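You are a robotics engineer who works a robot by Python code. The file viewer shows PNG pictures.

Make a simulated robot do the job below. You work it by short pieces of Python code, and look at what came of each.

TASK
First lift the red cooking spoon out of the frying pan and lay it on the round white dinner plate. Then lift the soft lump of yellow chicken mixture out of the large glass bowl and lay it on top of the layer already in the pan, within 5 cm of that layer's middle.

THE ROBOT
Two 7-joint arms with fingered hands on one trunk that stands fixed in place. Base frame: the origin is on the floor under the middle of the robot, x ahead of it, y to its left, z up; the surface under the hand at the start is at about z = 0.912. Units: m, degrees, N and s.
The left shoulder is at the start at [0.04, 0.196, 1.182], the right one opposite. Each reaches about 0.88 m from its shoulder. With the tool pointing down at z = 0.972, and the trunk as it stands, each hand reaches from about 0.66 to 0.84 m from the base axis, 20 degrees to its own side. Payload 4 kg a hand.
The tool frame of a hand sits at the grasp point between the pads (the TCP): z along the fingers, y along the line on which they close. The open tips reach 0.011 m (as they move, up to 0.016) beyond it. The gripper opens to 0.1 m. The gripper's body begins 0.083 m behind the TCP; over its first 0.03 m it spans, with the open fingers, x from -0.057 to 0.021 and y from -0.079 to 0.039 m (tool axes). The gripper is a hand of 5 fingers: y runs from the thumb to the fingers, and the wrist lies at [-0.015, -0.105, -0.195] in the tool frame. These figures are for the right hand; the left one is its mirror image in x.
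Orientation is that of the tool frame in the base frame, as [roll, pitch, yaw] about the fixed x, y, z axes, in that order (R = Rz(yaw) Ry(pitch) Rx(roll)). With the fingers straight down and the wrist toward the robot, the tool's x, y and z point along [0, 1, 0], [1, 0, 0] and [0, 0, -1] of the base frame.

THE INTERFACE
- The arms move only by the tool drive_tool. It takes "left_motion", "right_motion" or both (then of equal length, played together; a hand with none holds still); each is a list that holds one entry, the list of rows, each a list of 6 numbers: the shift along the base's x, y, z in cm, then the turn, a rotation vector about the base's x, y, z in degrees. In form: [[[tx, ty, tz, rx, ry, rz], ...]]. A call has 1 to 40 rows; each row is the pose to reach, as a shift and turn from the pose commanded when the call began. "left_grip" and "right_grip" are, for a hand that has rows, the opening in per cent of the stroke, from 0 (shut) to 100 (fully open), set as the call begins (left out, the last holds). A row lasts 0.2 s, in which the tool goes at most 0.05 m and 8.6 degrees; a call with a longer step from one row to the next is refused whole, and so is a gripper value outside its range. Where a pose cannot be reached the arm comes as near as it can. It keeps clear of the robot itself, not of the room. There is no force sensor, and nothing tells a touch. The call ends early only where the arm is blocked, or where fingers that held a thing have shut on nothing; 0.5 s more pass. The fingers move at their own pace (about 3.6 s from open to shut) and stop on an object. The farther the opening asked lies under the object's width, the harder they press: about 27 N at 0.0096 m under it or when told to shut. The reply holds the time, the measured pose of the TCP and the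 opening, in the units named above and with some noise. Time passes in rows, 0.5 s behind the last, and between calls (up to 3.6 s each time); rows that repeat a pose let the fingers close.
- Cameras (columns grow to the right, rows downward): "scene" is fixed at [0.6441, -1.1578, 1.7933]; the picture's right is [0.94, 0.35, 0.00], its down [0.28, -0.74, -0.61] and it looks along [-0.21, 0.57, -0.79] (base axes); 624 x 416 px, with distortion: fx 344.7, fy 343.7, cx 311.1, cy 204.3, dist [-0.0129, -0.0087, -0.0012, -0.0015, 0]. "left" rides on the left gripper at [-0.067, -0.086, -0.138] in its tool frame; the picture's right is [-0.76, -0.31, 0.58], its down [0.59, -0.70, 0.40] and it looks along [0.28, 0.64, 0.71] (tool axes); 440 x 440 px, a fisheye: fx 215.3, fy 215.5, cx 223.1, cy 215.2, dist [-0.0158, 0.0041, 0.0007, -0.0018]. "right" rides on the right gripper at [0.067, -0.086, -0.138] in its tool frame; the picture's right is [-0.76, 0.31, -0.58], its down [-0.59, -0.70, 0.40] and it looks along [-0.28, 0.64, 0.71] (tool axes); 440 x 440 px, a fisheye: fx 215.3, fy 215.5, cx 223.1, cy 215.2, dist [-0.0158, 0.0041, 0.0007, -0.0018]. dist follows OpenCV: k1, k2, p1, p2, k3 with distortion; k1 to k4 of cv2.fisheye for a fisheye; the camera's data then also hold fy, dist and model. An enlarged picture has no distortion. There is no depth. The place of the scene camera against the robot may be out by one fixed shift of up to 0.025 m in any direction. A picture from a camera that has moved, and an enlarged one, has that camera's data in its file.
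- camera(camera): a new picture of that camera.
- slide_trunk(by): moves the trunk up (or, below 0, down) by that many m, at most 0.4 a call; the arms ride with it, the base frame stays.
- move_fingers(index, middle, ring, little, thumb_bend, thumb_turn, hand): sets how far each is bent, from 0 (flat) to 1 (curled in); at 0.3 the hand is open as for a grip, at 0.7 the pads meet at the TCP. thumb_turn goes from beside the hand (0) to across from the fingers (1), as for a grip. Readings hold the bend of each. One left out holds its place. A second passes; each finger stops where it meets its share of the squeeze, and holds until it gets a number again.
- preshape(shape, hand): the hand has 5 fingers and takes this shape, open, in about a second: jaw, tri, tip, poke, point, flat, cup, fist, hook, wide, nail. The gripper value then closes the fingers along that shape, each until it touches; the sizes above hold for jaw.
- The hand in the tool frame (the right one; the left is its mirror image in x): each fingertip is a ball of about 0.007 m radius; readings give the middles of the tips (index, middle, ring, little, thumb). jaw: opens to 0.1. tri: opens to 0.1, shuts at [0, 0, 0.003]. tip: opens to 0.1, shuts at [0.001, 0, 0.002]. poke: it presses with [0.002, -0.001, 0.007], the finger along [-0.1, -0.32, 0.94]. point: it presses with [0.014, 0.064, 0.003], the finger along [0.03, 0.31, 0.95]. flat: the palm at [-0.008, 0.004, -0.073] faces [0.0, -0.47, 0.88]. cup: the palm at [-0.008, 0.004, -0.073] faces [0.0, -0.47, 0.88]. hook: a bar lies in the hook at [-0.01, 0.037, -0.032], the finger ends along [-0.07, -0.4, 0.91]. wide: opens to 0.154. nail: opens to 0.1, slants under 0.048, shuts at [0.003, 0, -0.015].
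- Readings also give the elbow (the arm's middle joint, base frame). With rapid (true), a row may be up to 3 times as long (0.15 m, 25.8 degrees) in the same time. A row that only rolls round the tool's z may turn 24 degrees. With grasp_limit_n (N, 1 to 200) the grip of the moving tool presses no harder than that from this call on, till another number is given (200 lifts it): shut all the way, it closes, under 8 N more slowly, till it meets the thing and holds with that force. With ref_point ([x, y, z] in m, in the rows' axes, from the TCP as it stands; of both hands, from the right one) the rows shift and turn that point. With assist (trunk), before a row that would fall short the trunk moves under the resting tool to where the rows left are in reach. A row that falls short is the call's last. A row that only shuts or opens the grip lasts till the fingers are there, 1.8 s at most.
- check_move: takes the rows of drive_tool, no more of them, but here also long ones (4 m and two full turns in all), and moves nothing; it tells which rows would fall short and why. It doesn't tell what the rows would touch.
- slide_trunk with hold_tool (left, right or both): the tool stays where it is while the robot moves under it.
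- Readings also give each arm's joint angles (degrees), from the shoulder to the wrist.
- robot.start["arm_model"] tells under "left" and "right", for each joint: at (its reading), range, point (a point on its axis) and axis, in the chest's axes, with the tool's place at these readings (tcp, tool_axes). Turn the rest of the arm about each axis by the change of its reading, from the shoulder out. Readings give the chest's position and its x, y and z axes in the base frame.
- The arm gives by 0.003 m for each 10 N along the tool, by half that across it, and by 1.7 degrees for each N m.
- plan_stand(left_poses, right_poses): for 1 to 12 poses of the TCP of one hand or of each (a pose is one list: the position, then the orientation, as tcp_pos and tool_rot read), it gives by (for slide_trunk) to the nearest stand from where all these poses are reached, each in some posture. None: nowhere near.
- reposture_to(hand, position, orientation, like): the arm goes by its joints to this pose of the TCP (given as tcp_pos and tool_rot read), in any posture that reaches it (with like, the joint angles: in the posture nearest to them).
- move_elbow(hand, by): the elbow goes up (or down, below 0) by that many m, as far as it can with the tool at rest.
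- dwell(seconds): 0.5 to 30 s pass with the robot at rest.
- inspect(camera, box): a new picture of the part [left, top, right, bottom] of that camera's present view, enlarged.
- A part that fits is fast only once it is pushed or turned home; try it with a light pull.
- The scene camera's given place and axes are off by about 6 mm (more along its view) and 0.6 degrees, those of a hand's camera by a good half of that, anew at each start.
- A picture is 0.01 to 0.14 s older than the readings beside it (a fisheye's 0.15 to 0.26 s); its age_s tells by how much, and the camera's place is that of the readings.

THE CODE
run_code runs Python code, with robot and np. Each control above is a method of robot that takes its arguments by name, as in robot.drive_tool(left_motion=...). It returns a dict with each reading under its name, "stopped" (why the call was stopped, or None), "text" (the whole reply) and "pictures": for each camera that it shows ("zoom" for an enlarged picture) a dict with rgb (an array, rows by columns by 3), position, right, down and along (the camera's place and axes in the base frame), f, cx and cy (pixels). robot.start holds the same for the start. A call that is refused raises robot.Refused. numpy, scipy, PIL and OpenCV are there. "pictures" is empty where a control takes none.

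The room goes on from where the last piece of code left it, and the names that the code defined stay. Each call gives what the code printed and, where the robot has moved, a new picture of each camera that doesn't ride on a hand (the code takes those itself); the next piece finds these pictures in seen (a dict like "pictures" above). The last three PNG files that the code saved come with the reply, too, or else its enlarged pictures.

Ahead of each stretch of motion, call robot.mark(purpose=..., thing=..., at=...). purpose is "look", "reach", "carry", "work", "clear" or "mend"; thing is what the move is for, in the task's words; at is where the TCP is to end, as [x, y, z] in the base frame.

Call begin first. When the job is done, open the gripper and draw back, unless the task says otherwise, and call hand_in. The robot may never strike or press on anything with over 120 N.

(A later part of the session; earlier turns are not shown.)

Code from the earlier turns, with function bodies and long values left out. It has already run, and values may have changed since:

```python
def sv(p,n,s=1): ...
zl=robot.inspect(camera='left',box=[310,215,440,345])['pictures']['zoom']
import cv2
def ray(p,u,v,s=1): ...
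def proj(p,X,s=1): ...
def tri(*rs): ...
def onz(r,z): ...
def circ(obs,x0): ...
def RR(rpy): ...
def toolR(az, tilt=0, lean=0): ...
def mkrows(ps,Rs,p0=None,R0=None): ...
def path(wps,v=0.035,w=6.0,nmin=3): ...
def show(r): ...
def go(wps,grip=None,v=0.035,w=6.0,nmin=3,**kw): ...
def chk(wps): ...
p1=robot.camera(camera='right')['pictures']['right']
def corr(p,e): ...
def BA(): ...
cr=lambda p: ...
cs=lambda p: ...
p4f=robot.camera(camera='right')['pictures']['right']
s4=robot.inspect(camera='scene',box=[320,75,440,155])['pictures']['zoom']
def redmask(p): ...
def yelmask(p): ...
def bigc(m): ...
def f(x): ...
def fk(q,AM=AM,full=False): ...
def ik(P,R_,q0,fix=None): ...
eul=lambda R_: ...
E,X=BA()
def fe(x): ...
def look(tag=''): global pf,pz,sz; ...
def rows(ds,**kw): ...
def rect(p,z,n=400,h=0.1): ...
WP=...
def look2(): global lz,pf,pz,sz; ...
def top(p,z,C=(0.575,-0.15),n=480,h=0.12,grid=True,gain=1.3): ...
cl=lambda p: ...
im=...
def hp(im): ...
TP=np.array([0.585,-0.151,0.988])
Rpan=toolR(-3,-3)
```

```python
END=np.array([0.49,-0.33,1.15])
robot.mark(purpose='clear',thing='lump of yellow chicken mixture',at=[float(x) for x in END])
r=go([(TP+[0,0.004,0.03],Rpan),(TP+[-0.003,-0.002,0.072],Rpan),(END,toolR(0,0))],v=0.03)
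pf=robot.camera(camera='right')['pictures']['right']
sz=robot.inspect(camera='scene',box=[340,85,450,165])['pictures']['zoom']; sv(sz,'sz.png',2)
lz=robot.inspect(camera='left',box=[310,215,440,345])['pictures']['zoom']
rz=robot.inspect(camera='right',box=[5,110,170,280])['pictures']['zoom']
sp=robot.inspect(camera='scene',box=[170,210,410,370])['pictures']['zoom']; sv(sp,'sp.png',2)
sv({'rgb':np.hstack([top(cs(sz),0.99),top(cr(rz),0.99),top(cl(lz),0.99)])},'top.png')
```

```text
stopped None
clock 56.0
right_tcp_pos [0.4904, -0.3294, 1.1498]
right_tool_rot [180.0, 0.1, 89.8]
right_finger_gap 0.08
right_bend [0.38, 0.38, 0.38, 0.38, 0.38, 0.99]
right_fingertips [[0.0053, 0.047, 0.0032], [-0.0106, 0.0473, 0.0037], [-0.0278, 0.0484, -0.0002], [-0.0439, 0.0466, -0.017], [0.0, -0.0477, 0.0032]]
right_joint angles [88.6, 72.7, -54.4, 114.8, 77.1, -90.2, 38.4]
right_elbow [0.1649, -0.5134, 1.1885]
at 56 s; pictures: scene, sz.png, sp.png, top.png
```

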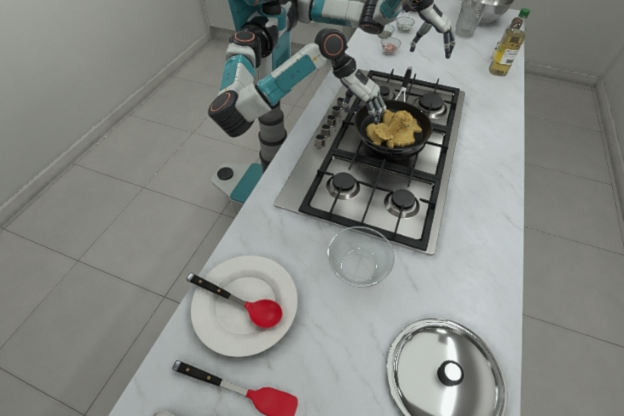

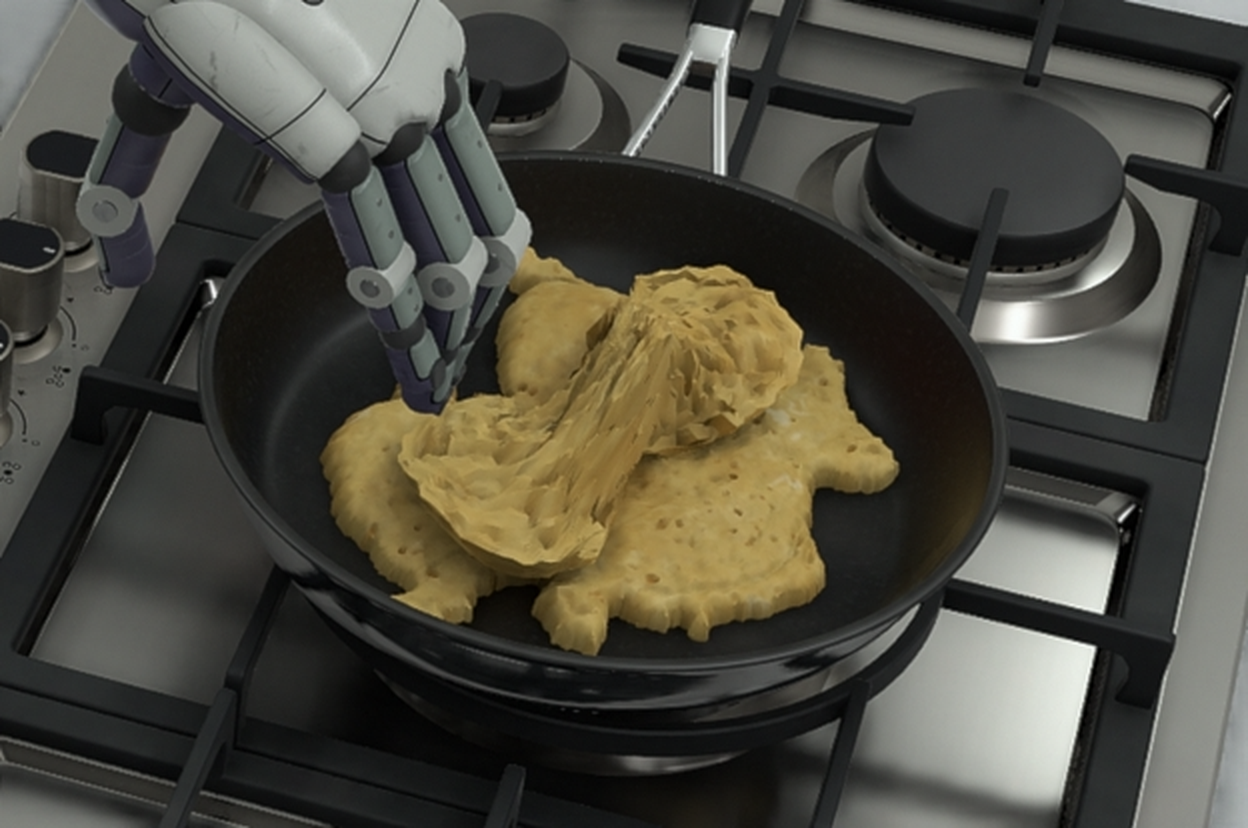

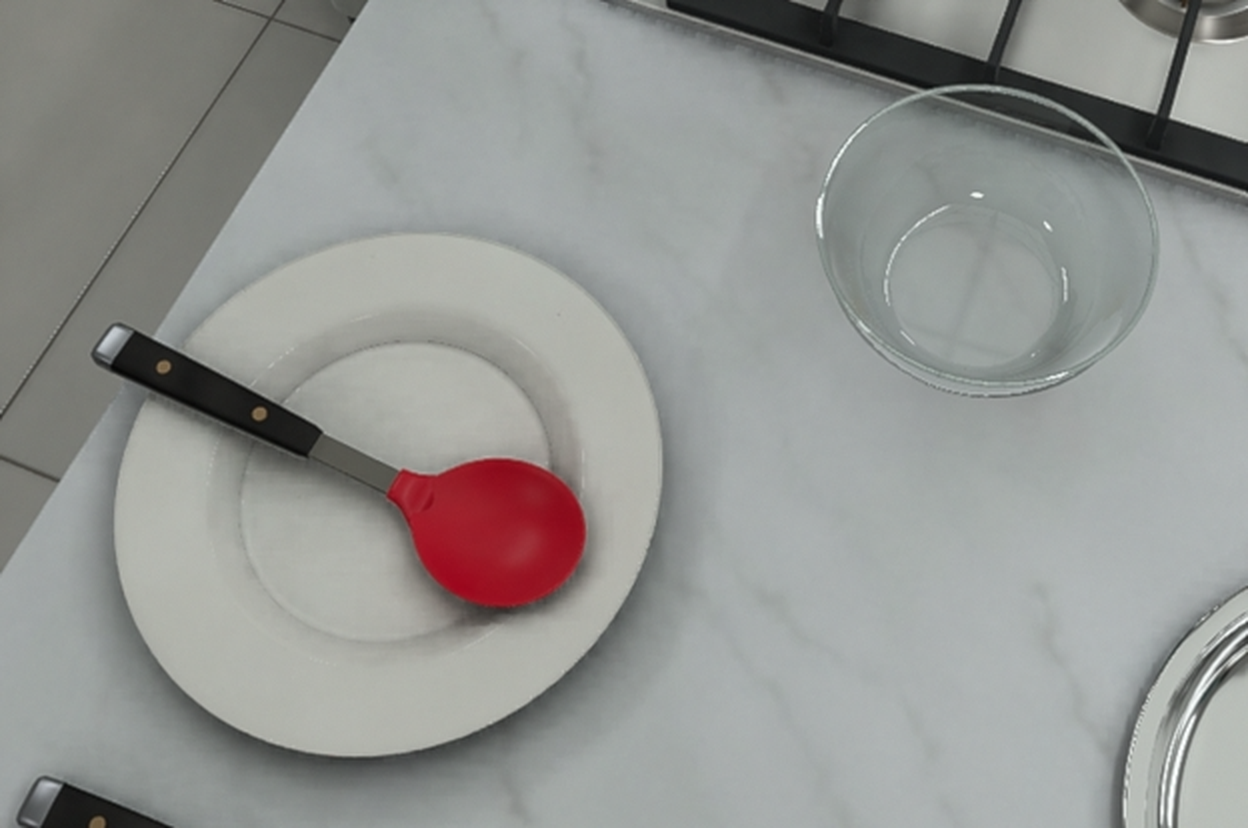

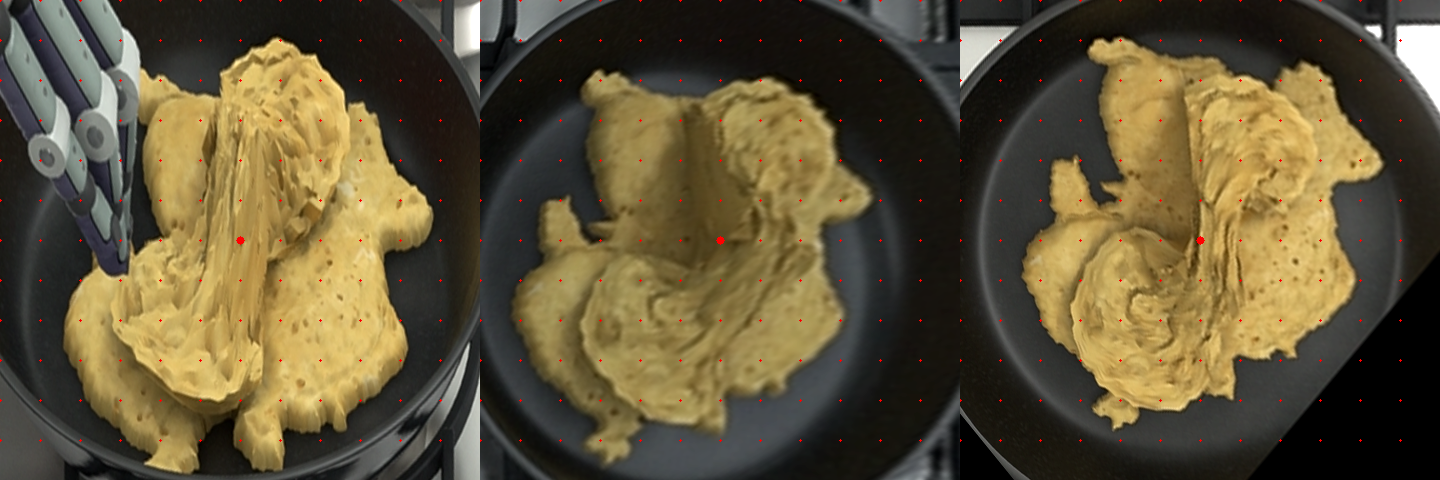

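Request:
hand_in()

```text
Handed in.
```

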